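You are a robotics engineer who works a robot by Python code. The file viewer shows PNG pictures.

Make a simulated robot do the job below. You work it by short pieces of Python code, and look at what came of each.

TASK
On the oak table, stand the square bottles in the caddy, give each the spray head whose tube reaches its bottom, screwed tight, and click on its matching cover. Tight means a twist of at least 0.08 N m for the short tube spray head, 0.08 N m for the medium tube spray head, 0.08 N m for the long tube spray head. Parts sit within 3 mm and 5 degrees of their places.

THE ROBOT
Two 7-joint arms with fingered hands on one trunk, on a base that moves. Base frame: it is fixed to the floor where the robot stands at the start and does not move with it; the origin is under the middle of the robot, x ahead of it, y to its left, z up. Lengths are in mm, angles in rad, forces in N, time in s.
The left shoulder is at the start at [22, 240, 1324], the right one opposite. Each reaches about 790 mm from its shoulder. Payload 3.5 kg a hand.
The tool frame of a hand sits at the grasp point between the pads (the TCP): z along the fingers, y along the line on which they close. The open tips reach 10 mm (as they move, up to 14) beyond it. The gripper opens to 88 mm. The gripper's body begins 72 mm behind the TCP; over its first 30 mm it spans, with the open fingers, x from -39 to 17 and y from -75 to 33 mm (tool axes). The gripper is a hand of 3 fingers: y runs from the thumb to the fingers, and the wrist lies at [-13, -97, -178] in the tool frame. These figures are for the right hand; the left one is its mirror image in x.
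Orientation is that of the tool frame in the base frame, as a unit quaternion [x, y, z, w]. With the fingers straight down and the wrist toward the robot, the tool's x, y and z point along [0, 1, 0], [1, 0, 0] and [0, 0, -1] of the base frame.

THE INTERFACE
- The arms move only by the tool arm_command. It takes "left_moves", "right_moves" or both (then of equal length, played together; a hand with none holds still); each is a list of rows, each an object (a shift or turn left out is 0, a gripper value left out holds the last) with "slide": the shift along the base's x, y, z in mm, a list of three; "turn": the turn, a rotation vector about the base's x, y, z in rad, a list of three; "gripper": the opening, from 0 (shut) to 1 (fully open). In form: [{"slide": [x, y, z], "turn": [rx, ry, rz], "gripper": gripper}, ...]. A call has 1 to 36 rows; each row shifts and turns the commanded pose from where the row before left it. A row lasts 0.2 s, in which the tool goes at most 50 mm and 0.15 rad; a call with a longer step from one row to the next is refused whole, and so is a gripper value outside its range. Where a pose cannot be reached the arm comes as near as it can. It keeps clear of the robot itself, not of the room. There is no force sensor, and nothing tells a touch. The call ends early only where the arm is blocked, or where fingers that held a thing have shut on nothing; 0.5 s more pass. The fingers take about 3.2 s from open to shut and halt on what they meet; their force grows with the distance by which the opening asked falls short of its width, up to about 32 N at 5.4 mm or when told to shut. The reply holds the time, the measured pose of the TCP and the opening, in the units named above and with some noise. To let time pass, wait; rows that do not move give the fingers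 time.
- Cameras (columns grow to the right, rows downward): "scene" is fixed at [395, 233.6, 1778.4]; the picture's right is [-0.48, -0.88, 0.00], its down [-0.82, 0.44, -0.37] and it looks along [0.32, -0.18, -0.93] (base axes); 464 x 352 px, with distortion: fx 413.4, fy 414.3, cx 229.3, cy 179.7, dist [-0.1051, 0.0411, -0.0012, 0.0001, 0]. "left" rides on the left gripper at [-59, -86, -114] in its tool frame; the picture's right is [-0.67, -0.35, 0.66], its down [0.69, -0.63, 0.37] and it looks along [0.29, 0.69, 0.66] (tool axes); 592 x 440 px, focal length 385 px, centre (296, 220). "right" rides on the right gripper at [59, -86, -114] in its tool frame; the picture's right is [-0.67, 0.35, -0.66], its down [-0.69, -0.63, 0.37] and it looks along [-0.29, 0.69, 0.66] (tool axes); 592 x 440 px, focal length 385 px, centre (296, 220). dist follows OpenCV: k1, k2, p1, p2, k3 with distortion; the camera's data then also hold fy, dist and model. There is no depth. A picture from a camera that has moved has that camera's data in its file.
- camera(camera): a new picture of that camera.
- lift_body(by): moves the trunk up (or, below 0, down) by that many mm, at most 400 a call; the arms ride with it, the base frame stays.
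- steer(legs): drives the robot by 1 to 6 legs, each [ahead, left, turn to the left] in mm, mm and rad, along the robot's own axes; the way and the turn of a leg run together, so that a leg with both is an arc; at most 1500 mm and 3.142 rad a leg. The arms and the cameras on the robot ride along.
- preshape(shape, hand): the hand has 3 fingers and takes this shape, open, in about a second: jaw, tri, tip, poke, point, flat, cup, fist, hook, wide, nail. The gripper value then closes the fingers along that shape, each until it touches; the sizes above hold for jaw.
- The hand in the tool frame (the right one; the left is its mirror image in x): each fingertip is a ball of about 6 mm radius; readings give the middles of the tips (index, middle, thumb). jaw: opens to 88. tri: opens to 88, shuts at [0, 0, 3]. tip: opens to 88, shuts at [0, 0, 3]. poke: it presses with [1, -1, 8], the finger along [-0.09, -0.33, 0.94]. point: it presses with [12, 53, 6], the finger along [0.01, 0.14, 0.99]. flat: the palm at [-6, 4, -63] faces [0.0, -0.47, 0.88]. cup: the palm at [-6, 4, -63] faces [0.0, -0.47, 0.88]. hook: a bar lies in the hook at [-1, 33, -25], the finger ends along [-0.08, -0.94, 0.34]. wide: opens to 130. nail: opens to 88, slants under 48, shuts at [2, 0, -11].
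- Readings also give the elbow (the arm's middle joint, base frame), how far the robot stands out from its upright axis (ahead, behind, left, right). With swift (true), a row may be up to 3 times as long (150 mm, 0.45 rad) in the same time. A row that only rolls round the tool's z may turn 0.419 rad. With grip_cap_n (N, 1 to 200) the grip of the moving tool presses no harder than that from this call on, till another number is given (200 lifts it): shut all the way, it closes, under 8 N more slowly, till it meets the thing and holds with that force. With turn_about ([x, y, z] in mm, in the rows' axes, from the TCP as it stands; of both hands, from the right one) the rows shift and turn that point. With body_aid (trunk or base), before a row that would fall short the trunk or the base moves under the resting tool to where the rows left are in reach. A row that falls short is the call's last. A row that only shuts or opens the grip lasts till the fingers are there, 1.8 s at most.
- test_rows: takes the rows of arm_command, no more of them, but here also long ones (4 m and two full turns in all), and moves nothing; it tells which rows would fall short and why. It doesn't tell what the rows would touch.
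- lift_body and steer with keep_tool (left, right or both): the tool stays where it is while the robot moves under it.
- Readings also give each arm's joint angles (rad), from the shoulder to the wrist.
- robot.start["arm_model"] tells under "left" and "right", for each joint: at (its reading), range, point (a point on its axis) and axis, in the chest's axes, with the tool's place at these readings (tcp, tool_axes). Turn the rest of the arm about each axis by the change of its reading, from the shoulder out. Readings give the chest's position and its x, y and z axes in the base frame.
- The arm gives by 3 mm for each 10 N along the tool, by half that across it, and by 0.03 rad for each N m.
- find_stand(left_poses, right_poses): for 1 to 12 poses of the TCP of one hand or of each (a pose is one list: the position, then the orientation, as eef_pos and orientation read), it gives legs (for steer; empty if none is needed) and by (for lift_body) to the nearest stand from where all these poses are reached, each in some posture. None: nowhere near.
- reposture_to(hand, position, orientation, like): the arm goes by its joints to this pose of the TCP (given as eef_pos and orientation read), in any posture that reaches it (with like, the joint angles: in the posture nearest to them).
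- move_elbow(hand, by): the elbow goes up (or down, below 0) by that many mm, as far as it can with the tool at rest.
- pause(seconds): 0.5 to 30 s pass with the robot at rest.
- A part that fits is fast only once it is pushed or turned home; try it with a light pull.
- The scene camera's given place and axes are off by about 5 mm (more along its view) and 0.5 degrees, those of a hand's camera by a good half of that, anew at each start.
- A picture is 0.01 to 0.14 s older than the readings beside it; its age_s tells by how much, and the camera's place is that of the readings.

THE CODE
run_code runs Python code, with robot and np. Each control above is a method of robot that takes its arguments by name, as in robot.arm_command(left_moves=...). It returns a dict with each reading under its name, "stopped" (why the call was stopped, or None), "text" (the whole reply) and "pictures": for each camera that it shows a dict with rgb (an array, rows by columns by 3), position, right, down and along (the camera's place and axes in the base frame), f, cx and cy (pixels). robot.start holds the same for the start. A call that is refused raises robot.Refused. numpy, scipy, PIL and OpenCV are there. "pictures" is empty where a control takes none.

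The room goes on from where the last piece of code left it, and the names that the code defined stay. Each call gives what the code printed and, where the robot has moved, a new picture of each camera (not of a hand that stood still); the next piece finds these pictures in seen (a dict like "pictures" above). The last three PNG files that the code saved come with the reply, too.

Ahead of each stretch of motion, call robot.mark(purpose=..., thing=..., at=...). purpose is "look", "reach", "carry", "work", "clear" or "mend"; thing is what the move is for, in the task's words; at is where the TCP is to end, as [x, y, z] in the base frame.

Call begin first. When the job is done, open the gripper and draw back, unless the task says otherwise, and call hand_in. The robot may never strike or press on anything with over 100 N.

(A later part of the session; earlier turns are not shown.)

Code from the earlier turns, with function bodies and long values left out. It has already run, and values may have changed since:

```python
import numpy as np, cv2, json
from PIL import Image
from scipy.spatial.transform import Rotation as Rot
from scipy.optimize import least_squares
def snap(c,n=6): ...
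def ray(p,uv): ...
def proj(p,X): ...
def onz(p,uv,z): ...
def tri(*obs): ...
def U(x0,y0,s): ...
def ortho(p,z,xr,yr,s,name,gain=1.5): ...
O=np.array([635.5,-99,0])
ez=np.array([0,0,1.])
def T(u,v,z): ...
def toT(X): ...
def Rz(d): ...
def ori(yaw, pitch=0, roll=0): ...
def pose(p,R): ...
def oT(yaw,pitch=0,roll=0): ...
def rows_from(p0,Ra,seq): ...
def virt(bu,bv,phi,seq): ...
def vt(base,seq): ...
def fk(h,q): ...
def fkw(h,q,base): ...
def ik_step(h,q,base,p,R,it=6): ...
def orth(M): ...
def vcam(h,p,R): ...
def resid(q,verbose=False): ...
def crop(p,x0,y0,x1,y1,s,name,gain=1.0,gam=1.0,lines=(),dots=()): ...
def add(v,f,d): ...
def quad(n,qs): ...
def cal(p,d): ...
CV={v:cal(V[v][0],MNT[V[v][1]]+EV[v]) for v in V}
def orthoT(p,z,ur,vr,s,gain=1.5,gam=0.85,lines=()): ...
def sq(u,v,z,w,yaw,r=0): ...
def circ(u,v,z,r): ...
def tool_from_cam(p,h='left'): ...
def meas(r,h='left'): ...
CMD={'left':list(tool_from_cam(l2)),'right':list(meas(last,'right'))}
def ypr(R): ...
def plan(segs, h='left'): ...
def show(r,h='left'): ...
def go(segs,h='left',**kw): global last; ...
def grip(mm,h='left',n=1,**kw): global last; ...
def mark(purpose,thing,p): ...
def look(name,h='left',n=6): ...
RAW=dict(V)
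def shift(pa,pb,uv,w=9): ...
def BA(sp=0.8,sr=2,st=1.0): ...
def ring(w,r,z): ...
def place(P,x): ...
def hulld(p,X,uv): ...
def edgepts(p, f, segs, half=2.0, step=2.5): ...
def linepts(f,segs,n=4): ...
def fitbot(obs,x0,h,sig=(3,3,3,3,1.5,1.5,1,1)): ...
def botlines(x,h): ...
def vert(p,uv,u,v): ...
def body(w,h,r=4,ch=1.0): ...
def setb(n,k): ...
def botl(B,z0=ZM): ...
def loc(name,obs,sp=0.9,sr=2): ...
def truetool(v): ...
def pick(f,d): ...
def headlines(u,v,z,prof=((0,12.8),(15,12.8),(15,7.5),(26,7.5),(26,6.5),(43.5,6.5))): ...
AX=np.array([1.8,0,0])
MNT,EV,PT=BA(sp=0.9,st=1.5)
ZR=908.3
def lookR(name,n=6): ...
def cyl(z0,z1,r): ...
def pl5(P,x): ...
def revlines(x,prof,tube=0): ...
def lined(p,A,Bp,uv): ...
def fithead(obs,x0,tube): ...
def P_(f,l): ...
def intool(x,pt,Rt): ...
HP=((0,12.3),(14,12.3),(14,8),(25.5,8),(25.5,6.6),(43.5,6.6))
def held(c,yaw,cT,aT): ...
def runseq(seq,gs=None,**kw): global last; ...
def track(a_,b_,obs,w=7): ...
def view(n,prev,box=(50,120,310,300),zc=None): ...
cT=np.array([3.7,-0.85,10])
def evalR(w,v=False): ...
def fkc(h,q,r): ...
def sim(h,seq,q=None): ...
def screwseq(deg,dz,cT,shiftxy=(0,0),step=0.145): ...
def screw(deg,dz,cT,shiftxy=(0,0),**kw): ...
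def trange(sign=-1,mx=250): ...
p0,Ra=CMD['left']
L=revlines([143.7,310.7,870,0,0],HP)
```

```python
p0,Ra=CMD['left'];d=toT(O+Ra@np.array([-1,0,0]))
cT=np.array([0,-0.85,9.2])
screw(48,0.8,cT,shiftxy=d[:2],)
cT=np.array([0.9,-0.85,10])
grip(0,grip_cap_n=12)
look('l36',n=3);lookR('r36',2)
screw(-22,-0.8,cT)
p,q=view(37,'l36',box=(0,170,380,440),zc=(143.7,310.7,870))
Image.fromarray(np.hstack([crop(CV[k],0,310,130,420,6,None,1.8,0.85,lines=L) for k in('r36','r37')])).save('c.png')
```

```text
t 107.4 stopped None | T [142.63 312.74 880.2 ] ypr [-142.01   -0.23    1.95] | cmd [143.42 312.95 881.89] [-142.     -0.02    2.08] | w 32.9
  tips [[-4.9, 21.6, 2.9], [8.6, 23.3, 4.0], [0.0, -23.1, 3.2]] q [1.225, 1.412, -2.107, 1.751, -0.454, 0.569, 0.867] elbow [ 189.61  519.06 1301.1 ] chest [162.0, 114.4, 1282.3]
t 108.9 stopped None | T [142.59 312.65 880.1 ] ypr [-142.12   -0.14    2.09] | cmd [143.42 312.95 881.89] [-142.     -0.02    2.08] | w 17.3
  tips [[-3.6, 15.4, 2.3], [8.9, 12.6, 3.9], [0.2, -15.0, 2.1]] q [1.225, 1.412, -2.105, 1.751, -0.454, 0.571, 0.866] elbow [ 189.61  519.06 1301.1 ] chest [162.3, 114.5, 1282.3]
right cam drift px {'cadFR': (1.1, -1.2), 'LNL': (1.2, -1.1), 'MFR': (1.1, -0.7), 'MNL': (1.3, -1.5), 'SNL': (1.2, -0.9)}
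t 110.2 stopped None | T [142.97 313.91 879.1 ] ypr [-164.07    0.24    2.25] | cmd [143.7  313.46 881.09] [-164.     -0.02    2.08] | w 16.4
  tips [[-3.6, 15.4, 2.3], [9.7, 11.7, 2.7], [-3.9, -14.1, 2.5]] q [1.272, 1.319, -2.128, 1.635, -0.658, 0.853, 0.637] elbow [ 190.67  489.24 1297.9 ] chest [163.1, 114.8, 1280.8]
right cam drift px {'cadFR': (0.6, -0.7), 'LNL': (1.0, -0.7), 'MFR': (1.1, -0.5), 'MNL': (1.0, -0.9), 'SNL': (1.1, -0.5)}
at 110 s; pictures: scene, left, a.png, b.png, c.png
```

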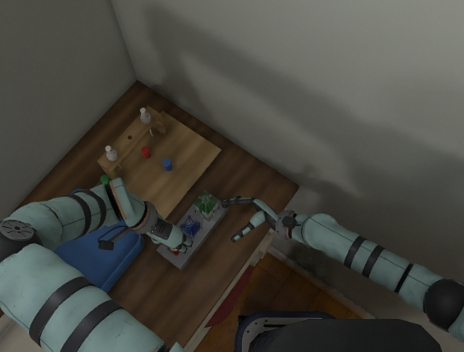

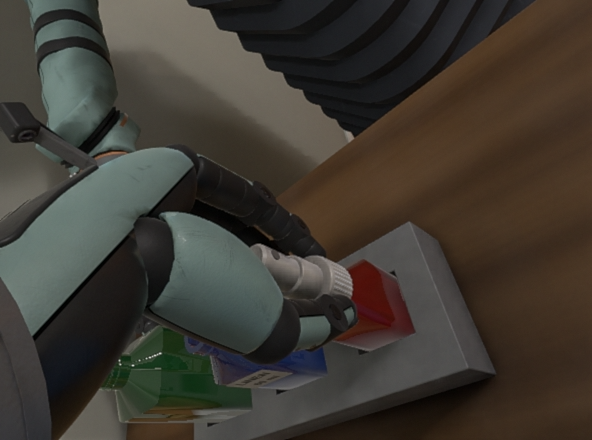

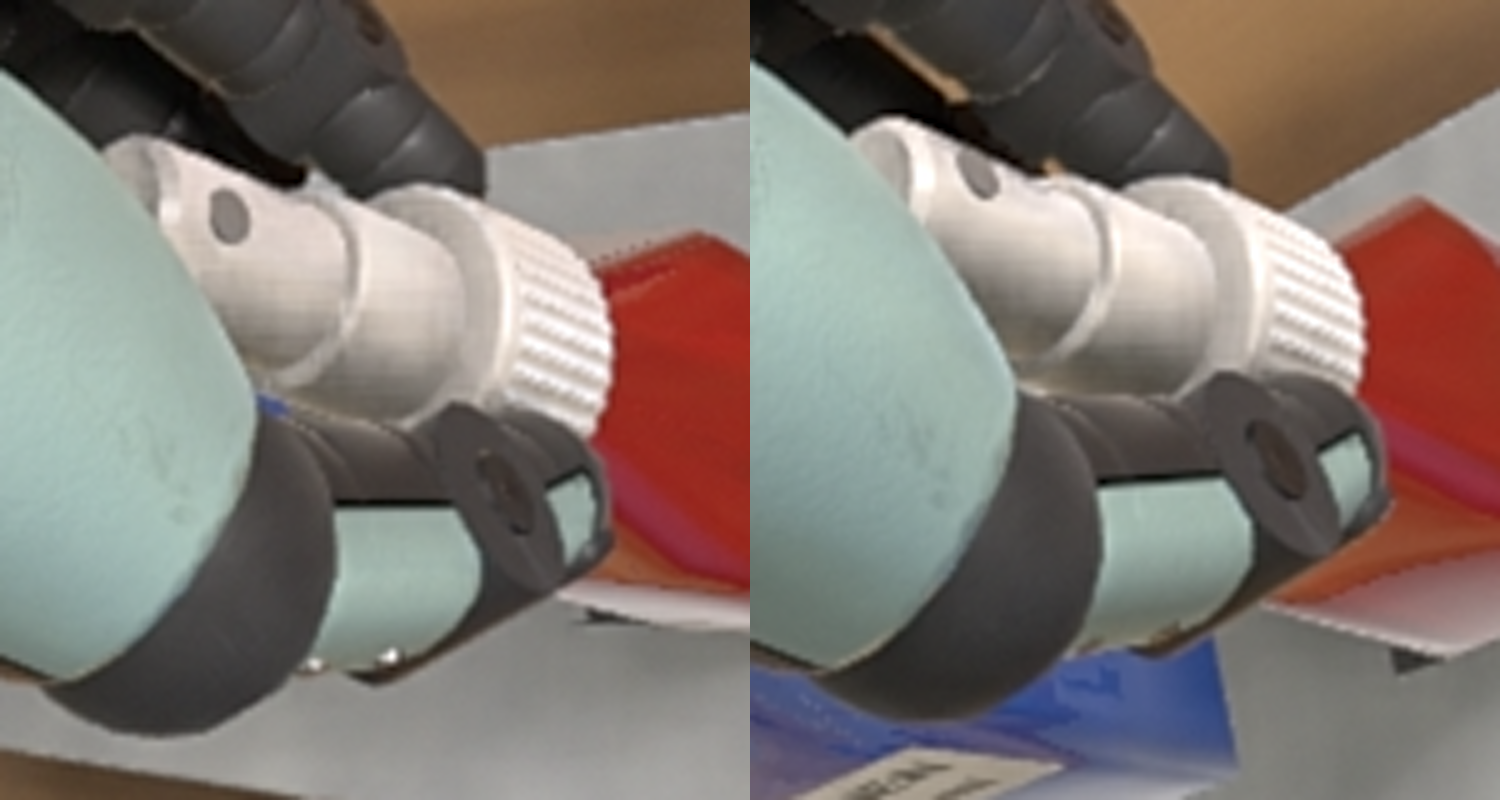

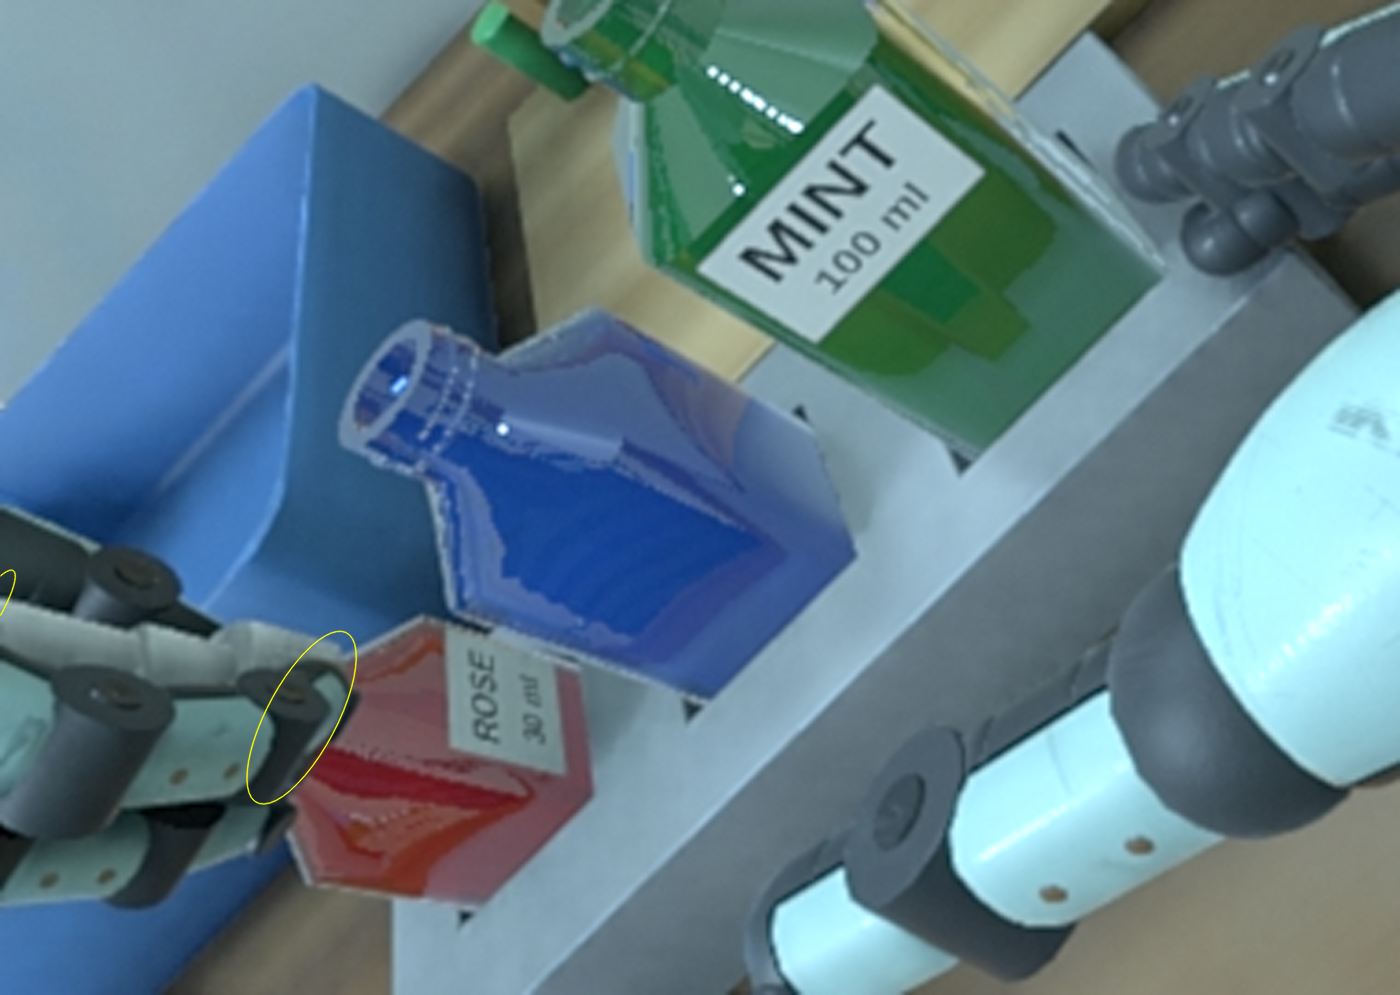

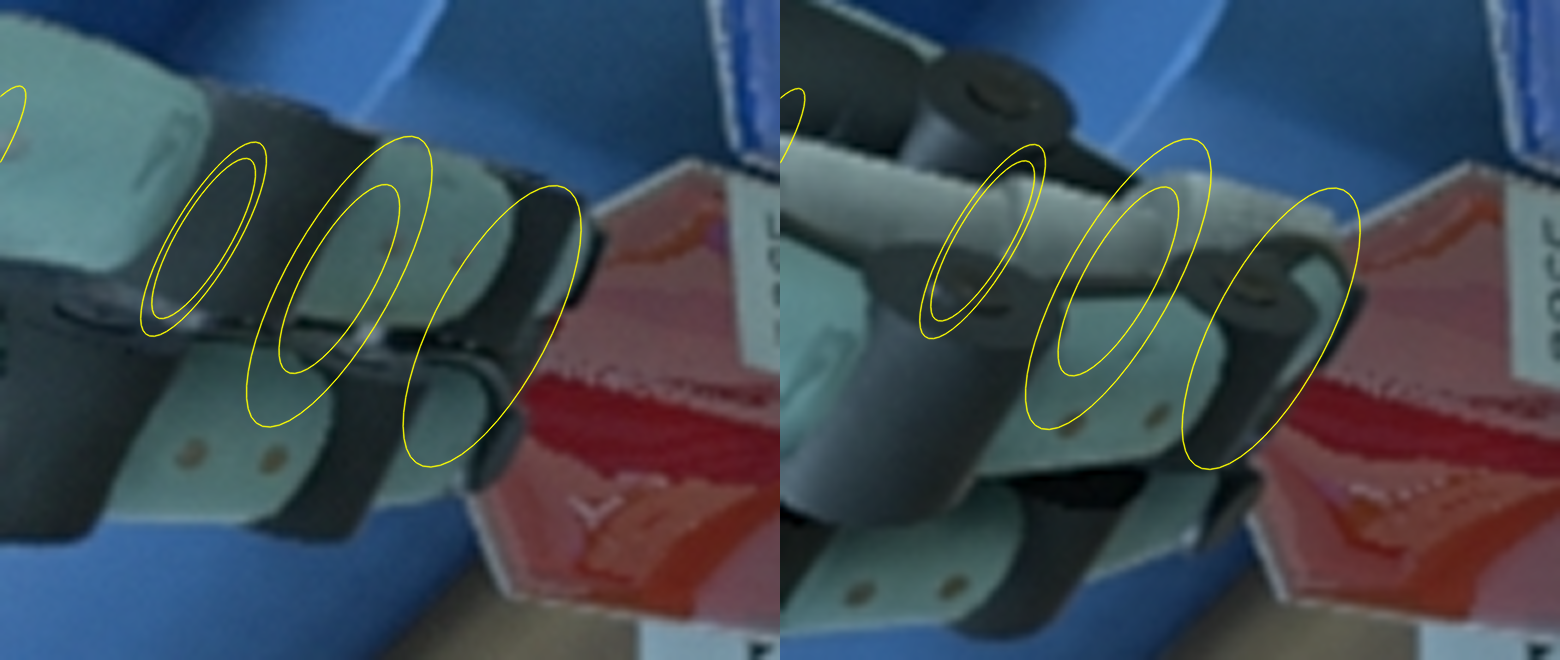

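```python
grip(0,grip_cap_n=22)
screw(-12,-0.3,cT)
look('l38',n=3);lookR('r38',2)
p0,Ra=CMD['left']
mark('clear','short tube spray head',np.r_[p0[:2],930])
grip(34)
p,q=view(39,'l38',box=(0,170,380,440),zc=(143.7,310.7,870))
Image.fromarray(np.hstack([crop(CV[k],0,310,130,420,6,None,1.8,0.85,lines=L) for k in('r38','r39')])).save('c.png')
Rg=oT(-65);hu,hv,_=toT(PT['h1']);pg=T(hu,hv,919.5)-Rg@AX
segs=[dict(p=np.r_[p0[:2],972],n=7),dict(p=np.r_[pg[:2],972],R=Rg,n=19,ov=3,g=42),dict(p=np.r_[pg[:2],940],n=4,ov=2)]
rows,seq=plan(segs);print(robot.test_rows(left_moves=rows)['text'][:200])
for o_ in sim('left',seq)[::3]: print(*o_)
```

```text
t 110.9 stopped None | T [142.82 314.31 879.  ] ypr [-163.97    0.24    2.25] | cmd [143.7  313.46 881.09] [-164.     -0.02    2.08] | w 14.9
  tips [[-4.6, 14.8, 3.0], [10.4, 12.1, 2.4], [-3.0, -13.8, 2.2]] q [1.272, 1.319, -2.128, 1.635, -0.656, 0.853, 0.637] elbow [ 190.67  489.24 1297.9 ] chest [162.8, 115.1, 1280.8]
t 111.8 stopped None | T [142.87 314.18 878.8 ] ypr [-175.97    0.05    2.42] | cmd [143.93 313.68 880.79] [-176.     -0.02    2.08] | w 14.1
  tips [[-4.6, 14.8, 3.0], [10.4, 12.1, 2.4], [-2.4, -14.3, 1.7]] q [1.302, 1.264, -2.143, 1.588, -0.764, 0.981, 0.51] elbow [ 191.49  472.49 1294.6 ] chest [163.2, 114.9, 1280.8]
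right cam drift px {'cadFR': (0.7, -0.4), 'LNL': (0.8, -0.7), 'MFR': (0.7, -0.2), 'MNL': (0.8, -0.4), 'SNL': (0.9, -0.4)}
t 113.0 stopped None | T [141.97 314.38 878.6 ] ypr [-176.38    0.19    2.38] | cmd [143.93 313.68 880.79] [-176.     -0.02    2.08] | w 34.1
  tips [[-5.1, 23.2, 2.7], [10.5, 22.7, 3.1], [-0.9, -24.5, 3.3]] q [1.302, 1.26, -2.145, 1.588, -0.766, 0.983, 0.51] elbow [ 193.23  470.33 1295.9 ] chest [162.9, 115.1, 1280.8]
right cam drift px {'cadFR': (0.9, -0.6), 'LNL': (1.2, -0.9), 'MFR': (1.1, -0.7), 'MNL': (1.1, -1.0), 'SNL': (1.4, -1.2)}
every row is in reach
left fingertips at the last pose, as now bent (base frame): [[891.0, 257.0, 935.0], [901.0, 269.0, 936.0], [857.0, 291.0, 936.0]]
[ 1.31  1.27 -2.15  1.59 -0.77  1.    0.51] [ 191.9   472.62 1298.2 ] [ 240.96  314.19 1063.53]
[ 1.46  1.37 -2.19  1.71 -0.83  1.06  0.58] [ 189.21  491.91 1334.58] [ 240.96  314.19 1114.77]
[ 1.54  1.46 -2.2   1.72 -0.83  1.11  0.66] [ 184.87  511.19 1353.42] [ 254.83  320.64 1150.01]
[ 1.49  1.48 -2.16  1.61 -0.66  1.03  0.79] [ 185.02  519.23 1347.57] [ 286.47  337.4  1149.53]
[ 1.44  1.48 -2.13  1.5  -0.45  0.85  1.05] [ 185.56  523.01 1341.25] [ 315.98  353.7  1149.15]
[ 1.44  1.45 -2.15  1.41 -0.26  0.6   1.39] [ 187.07  515.01 1337.87] [ 333.67  355.37 1149.19]
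[ 1.49  1.38 -2.25  1.33 -0.13  0.38  1.74] [ 188.58  492.85 1338.88] [ 343.81  342.42 1149.54]
[ 1.51  1.31 -2.32  1.26 -0.05  0.28  1.92] [ 188.94  472.4  1336.9 ] [ 349.33  330.73 1145.12]
[ 1.4   1.27 -2.23  1.21 -0.02  0.26  1.89] [ 191.11  468.14 1313.46] [ 349.74  329.79 1117.83]
at 113 s; pictures: scene, left, a.png, b.png, c.png
```

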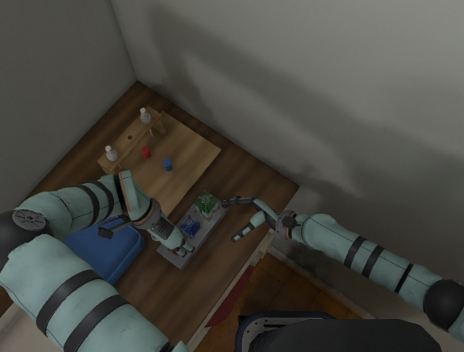

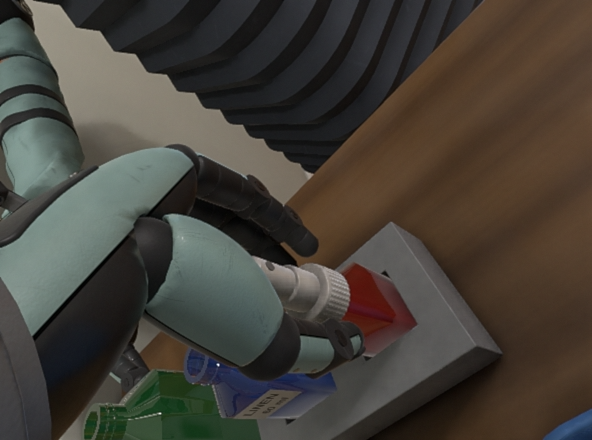

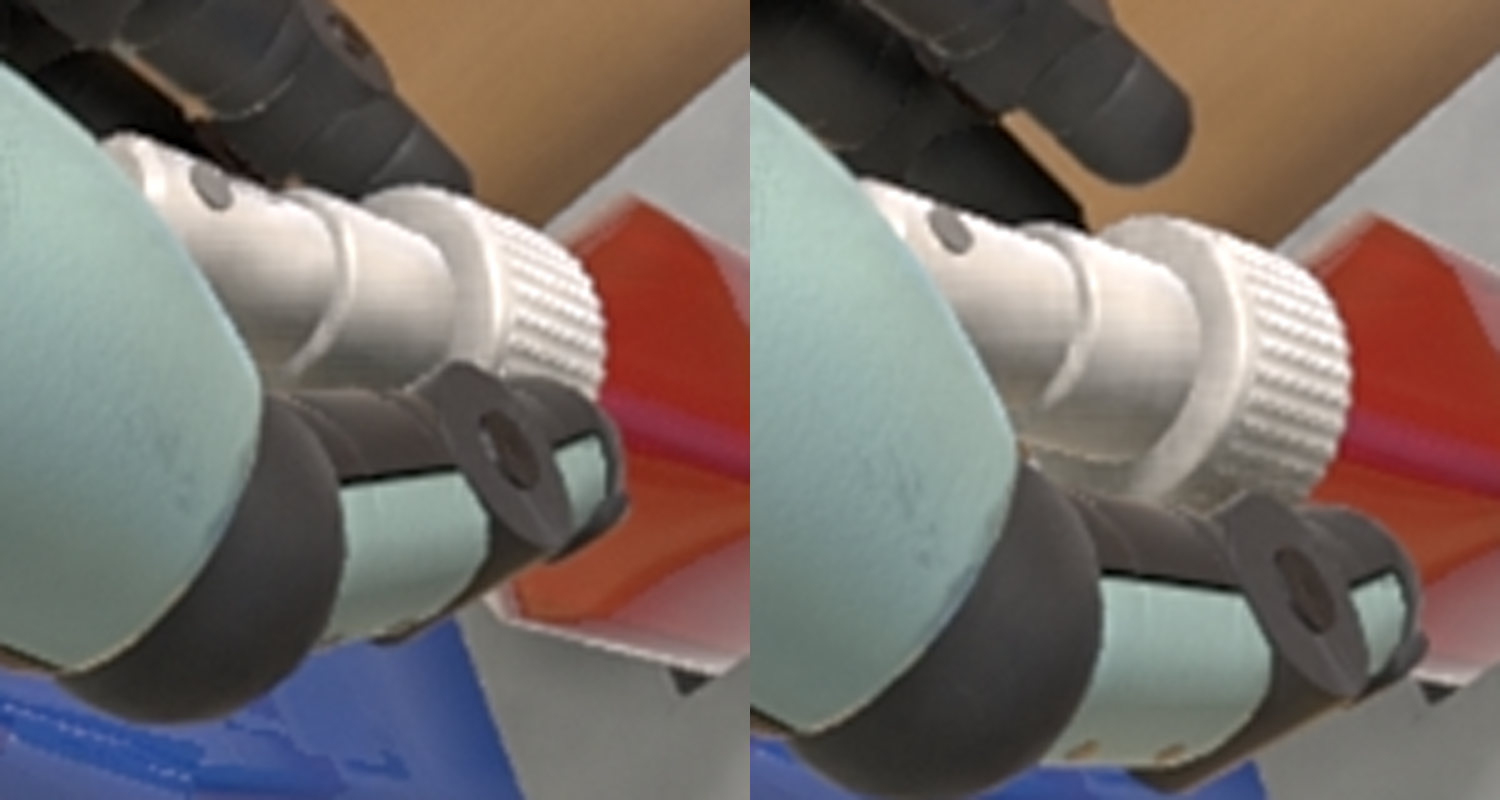

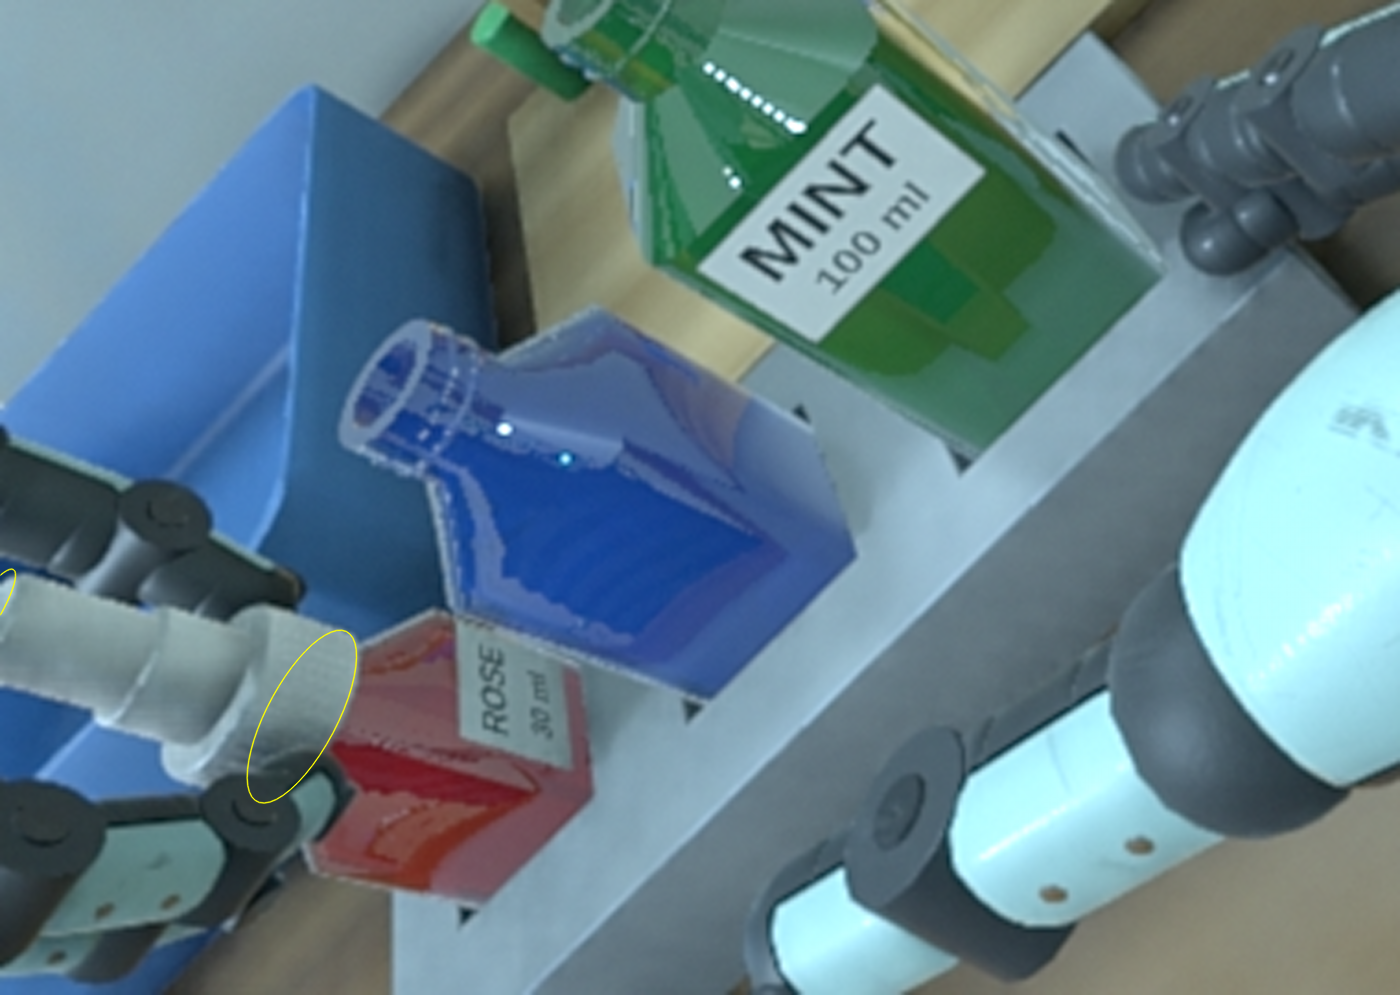

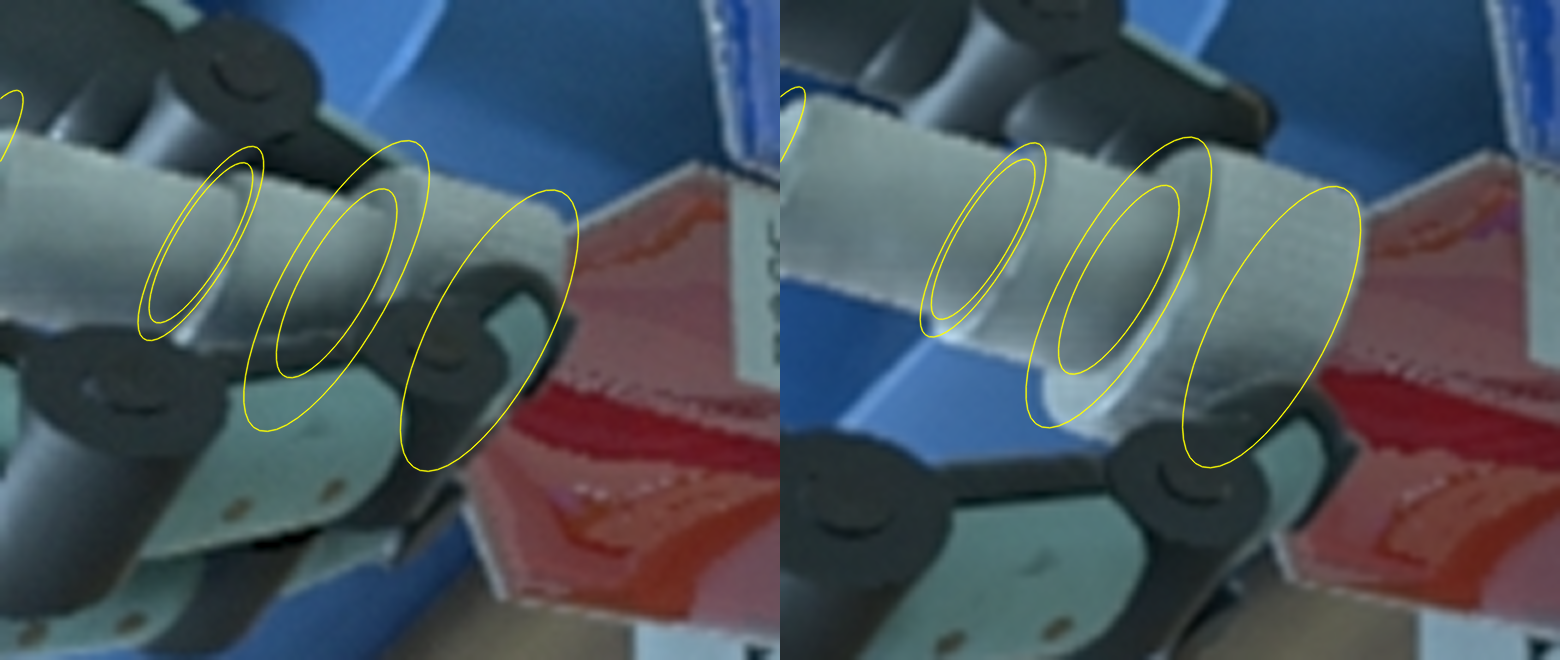

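```python
HANDPOLY=np.array([(0,190),(180,135),(275,170),(335,235),(420,260),(425,340),(375,385),(240,395),(150,340),(60,440),(0,440)],np.int32)
def spring(a_,b_,extra=None):
    pa,pb=CV[a_],CV[b_]
    def prep(p):
        g_=cv2.cvtColor(p['rgb'].astype(np.float32),cv2.COLOR_RGB2GRAY);g_=np.log(g_+8);g_=g_-cv2.GaussianBlur(g_,(0,0),5)
        return np.clip(128+g_*250,0,255).astype(np.uint8)
    A,Bm=prep(pa),prep(pb);m=np.full(A.shape,255,np.uint8);cv2.fillPoly(m,[HANDPOLY],0);m=cv2.erode(m,np.ones((21,21),np.uint8));m[:10]=m[-10:]=0;m[:,:10]=m[:,-10:]=0
    F=cv2.goodFeaturesToTrack(A,120,0.03,10,mask=m,blockSize=7)
    G,st,_=cv2.calcOpticalFlowPyrLK(A,Bm,F,None,winSize=(17,17),maxLevel=1);F=F.reshape(-1,2).astype(float);G=G.reshape(-1,2)
    X=[]
    for uv in F:
        x=onz(pa,uv,831.8);t_=toT(x);o_,d_=ray(pa,uv)
        if not(104<t_[0]<183 and 156<t_[1]<346):
            x=onz(pa,uv,803);t_=toT(x)
            if t_[0]<0 or d_[2]>-0.15: x=o_+d_*520
        X.append(x)
    X=np.array(X);pt,Rt=tool_from_cam(RAW[a_][0])
    def mv(e):
        R=Rot.from_rotvec(e[3:]/1000).as_matrix();q=dict(pa);q['position']=pt+e[:3]+R@(pa['position']-pt)
        for k in('right','down','along'):q[k]=R@pa[k]
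        return q
    r=least_squares(lambda e:np.r_[((proj(mv(e),X)-G)/0.15).ravel(),e/[.5,.5,.5,3,3,10]],np.zeros(6),loss='cauchy')
    sd=np.sqrt(np.diag(np.linalg.inv(r.jac.T@r.jac)))
    print(a_,b_,len(F),'shift mm',r.x[:3],'rot mrad',r.x[3:],'sd',sd[5].round(2),'=> twist about',round(-r.x[5]/30,3),'N m; med res',np.median(abs(r.fun[:-6]))*.15)
    return F,G
F,G=spring('l38','l39')
for f_,g_ in list(zip(F,G))[:25]: print(f_,g_-f_,end='; ')
print();spring('l29','l30');
```

```text
l38 l39 88 shift mm [-0.58  0.12 -0.21] rot mrad [ 2.2   0.83 -8.  ] sd 0.15 => twist about 0.267 N m; med res 0.10572848107327106
[264. 138.] [-1.71  2.28]; [243. 124.] [-1.71  2.38]; [148. 367.] [-1.4   2.98]; [283. 151.] [-1.73  2.22]; [220. 108.] [-1.73  2.49]; [300. 162.] [-1.69  2.19]; [196.  92.] [-1.75  2.56]; [168.  73.] [-1.93  2.51]; [316. 169.] [-1.88  2.08]; [288. 418.] [-0.43  2.61]; [112. 426.] [-1.77  4.78]; [101.  29.] [-1.87  2.79]; [137.  53.] [-1.89  2.64]; [79. 23.] [-2.09  2.74]; [180.  87.] [-1.92  2.45]; [163. 412.] [-1.18  3.24]; [150.  68.] [-1.87  2.61]; [391. 222.] [-0.76  1.11]; [161. 371.] [-1.3   2.95]; [207. 104.] [-1.99  2.27]; [110. 408.] [-1.77  3.53]; [126. 404.] [-1.56  3.38]; [21. 16.] [-2.12  3.03]; [117.  47.] [-1.91  2.7 ]; [500. 354.] [-0.26  0.7 ]; 
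l29 l30 79 shift mm [0.24 0.17 2.42] rot mrad [-5.42 -0.61 -2.48] sd 0.27 => twist about 0.083 N m; med res 0.9002010273601115
at 113 s; pictures: none, as the robot has not moved
```

```python
CMD['left']=[T(142.5,314.2,878.8),CMD['left'][1]];p0=CMD['left'][0]
mark('reach','medium tube spray head',pg)
go([dict(p=np.r_[p0[:2],972],n=7),dict(p=np.r_[pg[:2],972],R=Rg,n=21,ov=3,g=42),dict(p=np.r_[pg[:2],940],n=4,ov=2)])
p=look('l40');q=lookR('r40')
L=headlines(hu,hv,ZR,HP)
crop(p,150,20,592,440,3,'a.png',1.5,0.9,lines=L,dots=[np.array(list(PT.values()))])
crop(q,0,100,380,440,3.6,'b.png',2.0,0.8)
print(toT(tool_from_cam(RAW['l40'][0])[0]))
```

```text
t 119.1 stopped None | T [379.71 235.85 940.8 ] ypr [-65.25  -0.15  -0.06] | cmd [379.16 236.59 940.  ] [-65.   0.   0.] | w 40.9
  tips [[-4.9, 27.4, 2.4], [9.2, 27.1, 4.5], [0.4, -27.8, 2.9]] q [1.408, 1.279, -2.236, 1.223, -0.047, 0.253, 1.916] elbow [ 193.76  470.75 1314.5 ] chest [163.3, 115.3, 1280.7]
right cam drift px {'cadFR': (1.5, -0.2), 'LNL': (1.4, -0.6), 'MFR': (1.2, -0.5), 'MNL': (1.5, -1.1), 'SNL': (1.7, -1.4)}
[379.33 236.67 940.08]
at 119 s; pictures: scene, left, a.png, b.png
```

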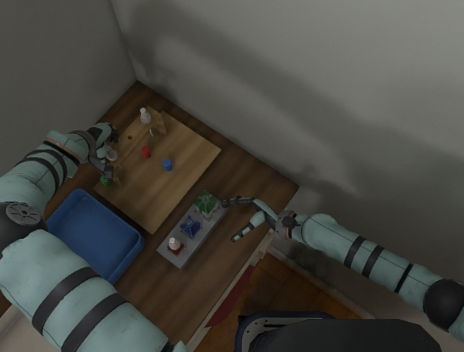

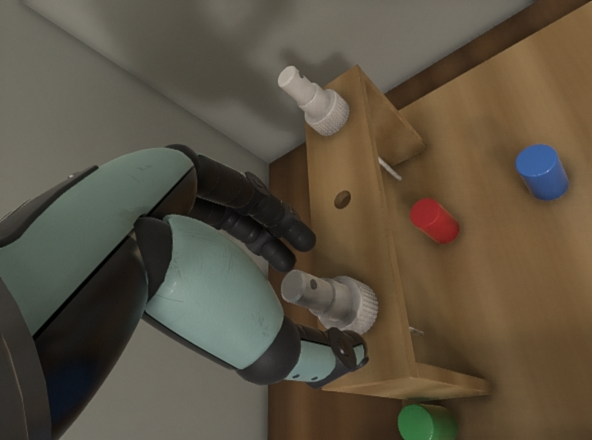

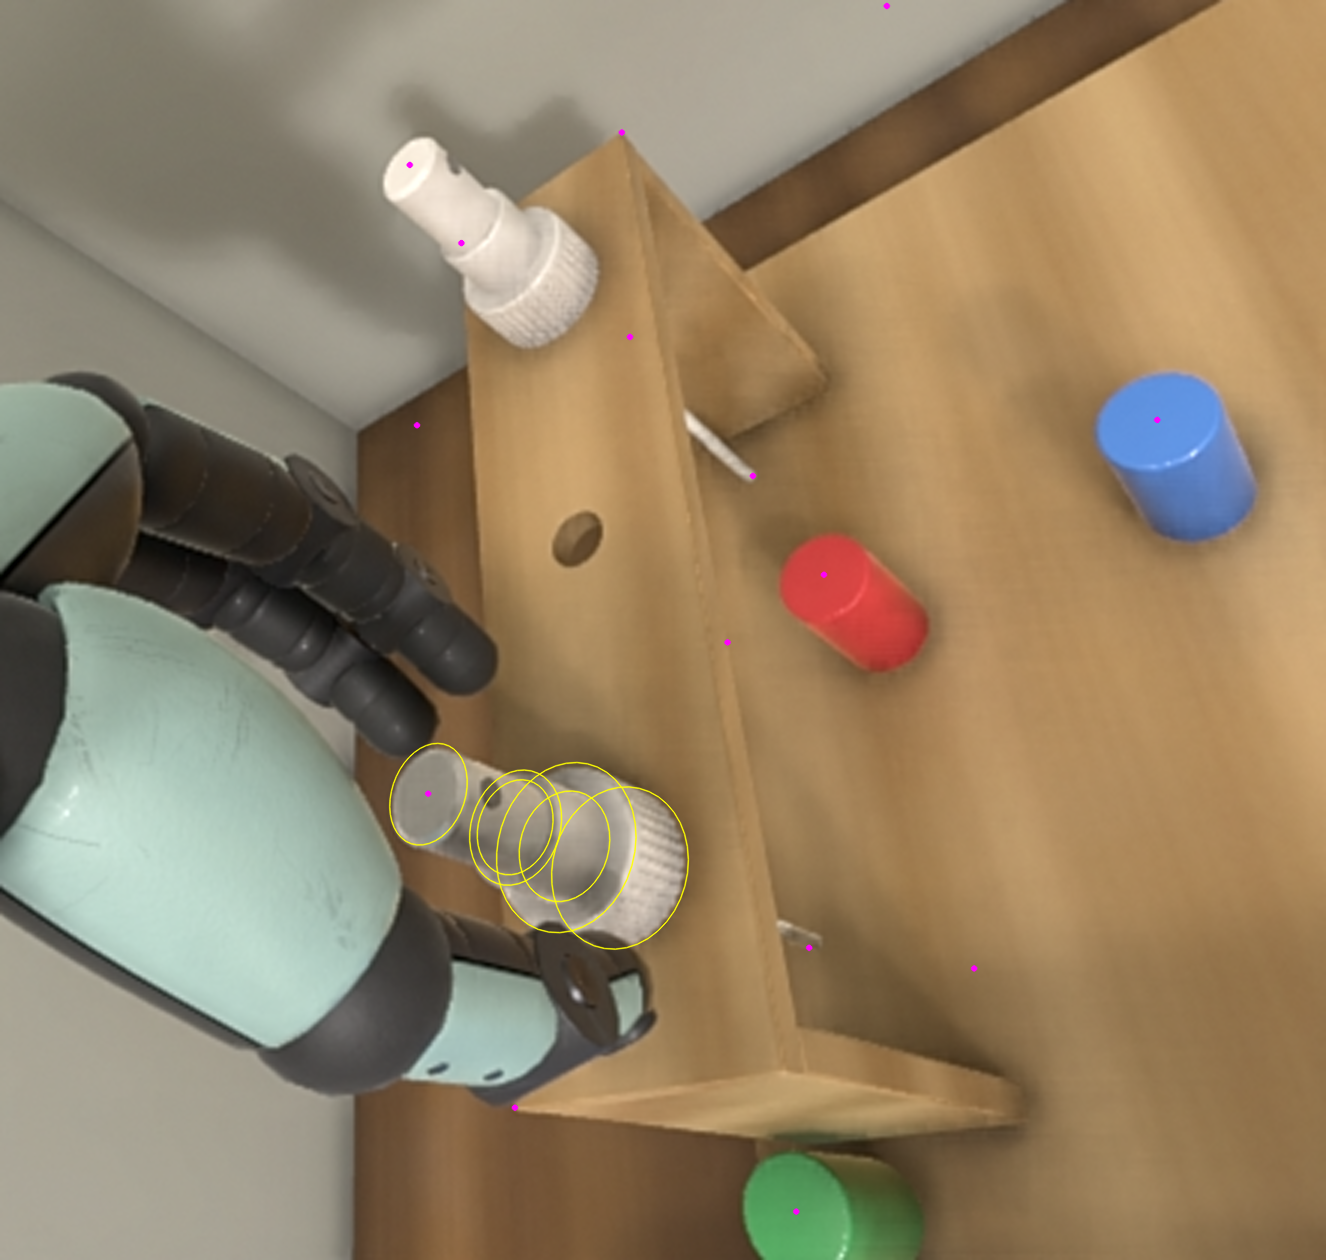

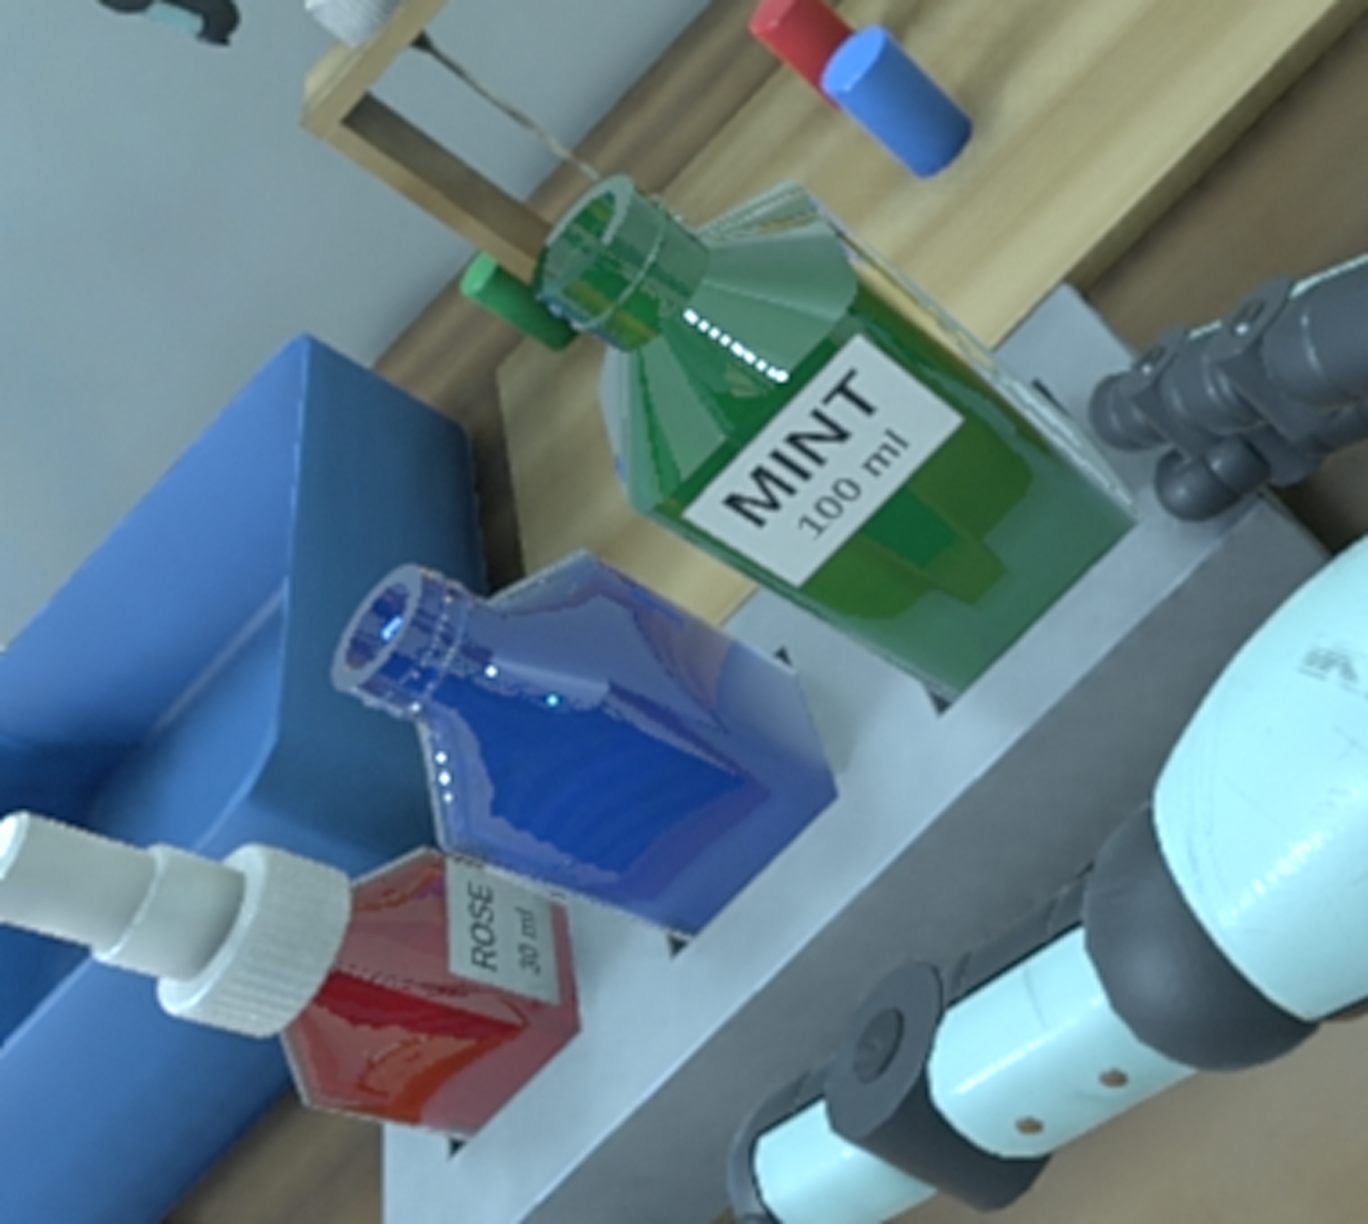

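```python
ol=pick(U(150,20,3),{'h1':(428,796),'h3':(410,170),'rackNR':(622,133),'rackFL':(512,1109),'redcov':(823,577),'bluecov':(1159,420),'greencov':(797,1212)})
loc('l40',ol);pt,Rt=truetool('l40');print(toT(pt),ypr(Rt),'head top in tool',Rt.T@(PT['h1']-pt))
CMD['left']=[pt,Rt]
for y0 in(-40,-20,0,20,40,60):
    _,seq=plan([dict(p=pg,R=Rg,n=1),dict(p=pg+86*ez,n=2),dict(p=T(143,255.6,1005),R=oT(y0),n=8),dict(p=T(143,255.6,900),n=2)])
    seq+=[(T(143,255.6,900),oT(y0-18*i)) for i in range(1,24)]
    print(y0,robot.test_rows(left_moves=rows_from(pt,Rt,seq))['text'].split('\n')[0][:250])
    if y0 in(-20,20,60):
        for o_ in sim('left',seq)[4::3]: print('   ',*o_)
```

```text
l40 loc [ 0.19 -0.39 -0.14 -0.2  -1.4   0.26] rms 0.46
[379.15 236.43 940.32] [-65.11  -0.1   -0.04] head top in tool [  1.87  -0.16 -11.35]
-40 left hand would fall short: row 8, 9, 10, 11, 12, 13, 14, 15, 32, 33, 34, 35, 36 (row 8: joint 5, 7 at its end (1 is at the shoulder); short by 44.0 mm and 0.087 rad; another posture of the arm reaches the last pose; with body_aid the robot looks for
-20 left hand would fall short: row 7, 8, 9, 10, 11, 12, 13, 14, 15, 16, 33, 34, 35, 36 (row 7: joint 5, 7 at its end (1 is at the shoulder); short by 34.0 mm and 0.105 rad; another posture of the arm reaches the last pose; with body_aid the robot looks 
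    [ 1.85  1.33 -2.65  1.55 -0.05  0.05  2.23] [ 176.07  473.96 1395.18] [ 304.66  328.59 1183.26]
    [ 2.12  1.13 -2.88  2.15  0.51 -0.74  2.71] [ 147.4   423.45 1448.78] [ 142.55  314.34 1182.99]
    [ 2.09  0.98 -2.75  2.36  0.87 -1.12  3.05] [ 133.09  377.82 1448.79] [  56.29  300.72 1182.83]
    [ 1.71  0.91 -2.7   2.15  0.4  -1.12  3.1 ] [ 160.05  355.92 1350.45] [  74.48  325.3  1077.83]
    [ 1.71  1.07 -2.8   1.97 -0.89 -0.59  2.98] [ 175.53  404.25 1359.94] [ 159.12  352.   1077.83]
    [ 1.71  0.89 -2.87  1.62 -2.16 -0.83  3.7 ] [ 160.13  356.19 1350.59] [ 230.47  299.21 1077.84]
    [ 1.71  0.61 -2.93  1.38 -2.53 -1.2   3.58] [ 119.85  287.52 1331.97] [ 229.7   210.48 1077.84]
    [ 1.8   0.36 -2.98  1.46 -2.97 -1.09  3.15] [  60.92  234.25 1337.82] [ 157.46  158.93 1077.84]
    [ 1.93  0.06 -3.09  1.78 -3.59 -0.51  2.78] [ -24.72  193.9  1347.89] [  73.3   187.07 1077.83]
    [ 1.6  -0.72 -3.88  2.1  -3.87  0.69  2.31] [-202.28  207.54 1206.41] [  46.59  271.7  1077.83]
    [ 1.17 -0.61 -4.3   2.15 -3.85  1.68  1.06] [-158.64  229.71 1134.21] [  99.36  343.04 1077.84]
0 left hand would fall short: row 6, 7, 8, 9, 10, 11, 12, 13, 14, 15, 16, 17, 34, 35, 36 (row 6: joint 5, 7 at its end (1 is at the shoulder); short by 7.0 mm and 0.035 rad; another posture of the arm reaches the last pose; with body_aid the robot look
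20 left hand would fall short: row 6, 7, 8, 9, 10, 11, 12, 13, 14, 15, 16, 17, 18, 35, 36 (row 6: joint 5, 7 at its end (1 is at the shoulder); short by 19.0 mm and 0.122 rad; another posture of the arm reaches the last pose; with body_aid the robot loo
    [ 1.9   1.28 -2.73  1.58  0.02 -0.04  2.35] [ 172.61  461.17 1403.73] [ 295.76  324.05 1183.26]
    [ 2.15  0.84 -2.92  2.11  0.99 -0.8   3.04] [ 109.22  345.47 1460.79] [ 120.94  272.92 1182.99]
    [ 2.18  0.59 -2.81  2.18  1.58 -0.9   3.29] [  57.41  287.2  1465.14] [  47.58  234.43 1182.84]
    [ 1.85  0.48 -2.82  2.07  1.05 -0.96  3.57] [  78.27  252.66 1363.09] [  45.71  264.96 1077.84]
    [ 1.8   0.65 -2.99  2.13  0.04 -1.08  3.44] [ 119.41  293.74 1360.29] [  93.39  339.81 1077.84]
    [ 1.78  0.66 -3.16  1.88 -1.02 -1.03  3.48] [ 126.26  301.29 1356.32] [ 181.97  345.23 1077.84]
    [ 1.73  0.47 -3.27  1.53 -1.64 -1.3   3.54] [  97.94  263.44 1328.19] [ 238.42  276.76 1077.84]
    [ 1.72  0.21 -3.37  1.37 -1.99 -1.42  3.2 ] [  41.64  219.24 1304.34] [ 216.21  190.84 1077.84]
    [ 1.8  -0.11 -3.45  1.53 -2.3  -1.06  2.51] [ -48.53  184.32 1298.56] [ 133.65  158.3  1077.83]
    [ 1.91 -0.29 -3.36  1.87 -2.6  -0.24  1.67] [-112.    177.64 1307.21] [  58.8   205.96 1077.84]
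    [ 1.86 -0.2  -3.34  2.12 -3.3   0.8   1.02] [ -83.87  178.92 1302.32] [  53.36  294.53 1077.84]
40 left hand would fall short: row 6, 7, 8, 9, 10, 11, 12, 13, 14, 15, 16, 17, 18, 19, 36 (row 6: joint 5, 7 at its end (1 is at the shoulder); short by 27.0 mm and 0.209 rad; another posture of the arm reaches the last pose; with body_aid the robot loo
60 left hand would fall short: row 6, 7, 8, 9, 10, 11, 12, 13, 14, 15, 16, 17, 18, 19, 20 (row 6: joint 5, 7 at its end (1 is at the shoulder); short by 34.0 mm and 0.314 rad; another posture of the arm reaches the last pose; with body_aid the robot loo
    [ 1.94  1.22 -2.81  1.61  0.09 -0.11  2.46] [ 168.24  445.91 1411.69] [ 287.37  318.63 1183.26]
    [ 2.17  0.48 -3.05  1.98  1.66 -0.56  2.98] [  40.61  266.82 1455.87] [ 121.02  226.2  1182.99]
    [ 2.19  0.39 -2.93  1.92  2.59 -0.85  2.99] [  15.95  249.11 1452.96] [  83.51  178.04 1182.84]
    [ 1.93  0.11 -3.04  1.84  2.22 -0.47  3.06] [ -14.62  198.32 1354.67] [  62.45  200.22 1077.84]
    [ 1.29 -0.82 -4.25  2.14  2.42  0.93  2.2 ] [-218.59  233.05 1161.17] [  50.85  288.2  1077.83]
    [ 0.98 -0.59 -4.53  2.12  2.37  1.9   0.94] [-153.22  249.95 1103.69] [ 115.2   349.29 1077.84]
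    [ 0.85 -0.32 -4.79  1.82  1.3   3.13 -0.62] [ -81.27  284.57 1063.96] [ 201.75  332.55 1077.27]
    [ 1.28 -0.19 -4.32  1.49  0.9   2.52 -1.12] [ -30.86  219.8  1165.8 ] [ 240.68  253.06 1077.85]
    [ 1.31 -0.32 -4.37  1.4   0.73  2.16 -1.53] [ -71.64  208.78 1170.28] [ 198.36  175.07 1077.85]
    [ 1.26 -0.62 -4.5   1.64  0.91  1.57 -1.98] [-160.49  216.93 1157.54] [ 110.38  163.48 1077.85]
    [ 1.17 -0.86 -4.52  1.99  1.61  0.92 -2.83] [-228.27  243.36 1150.63] [  49.29  227.83 1077.84]
at 119 s; pictures: scene
```

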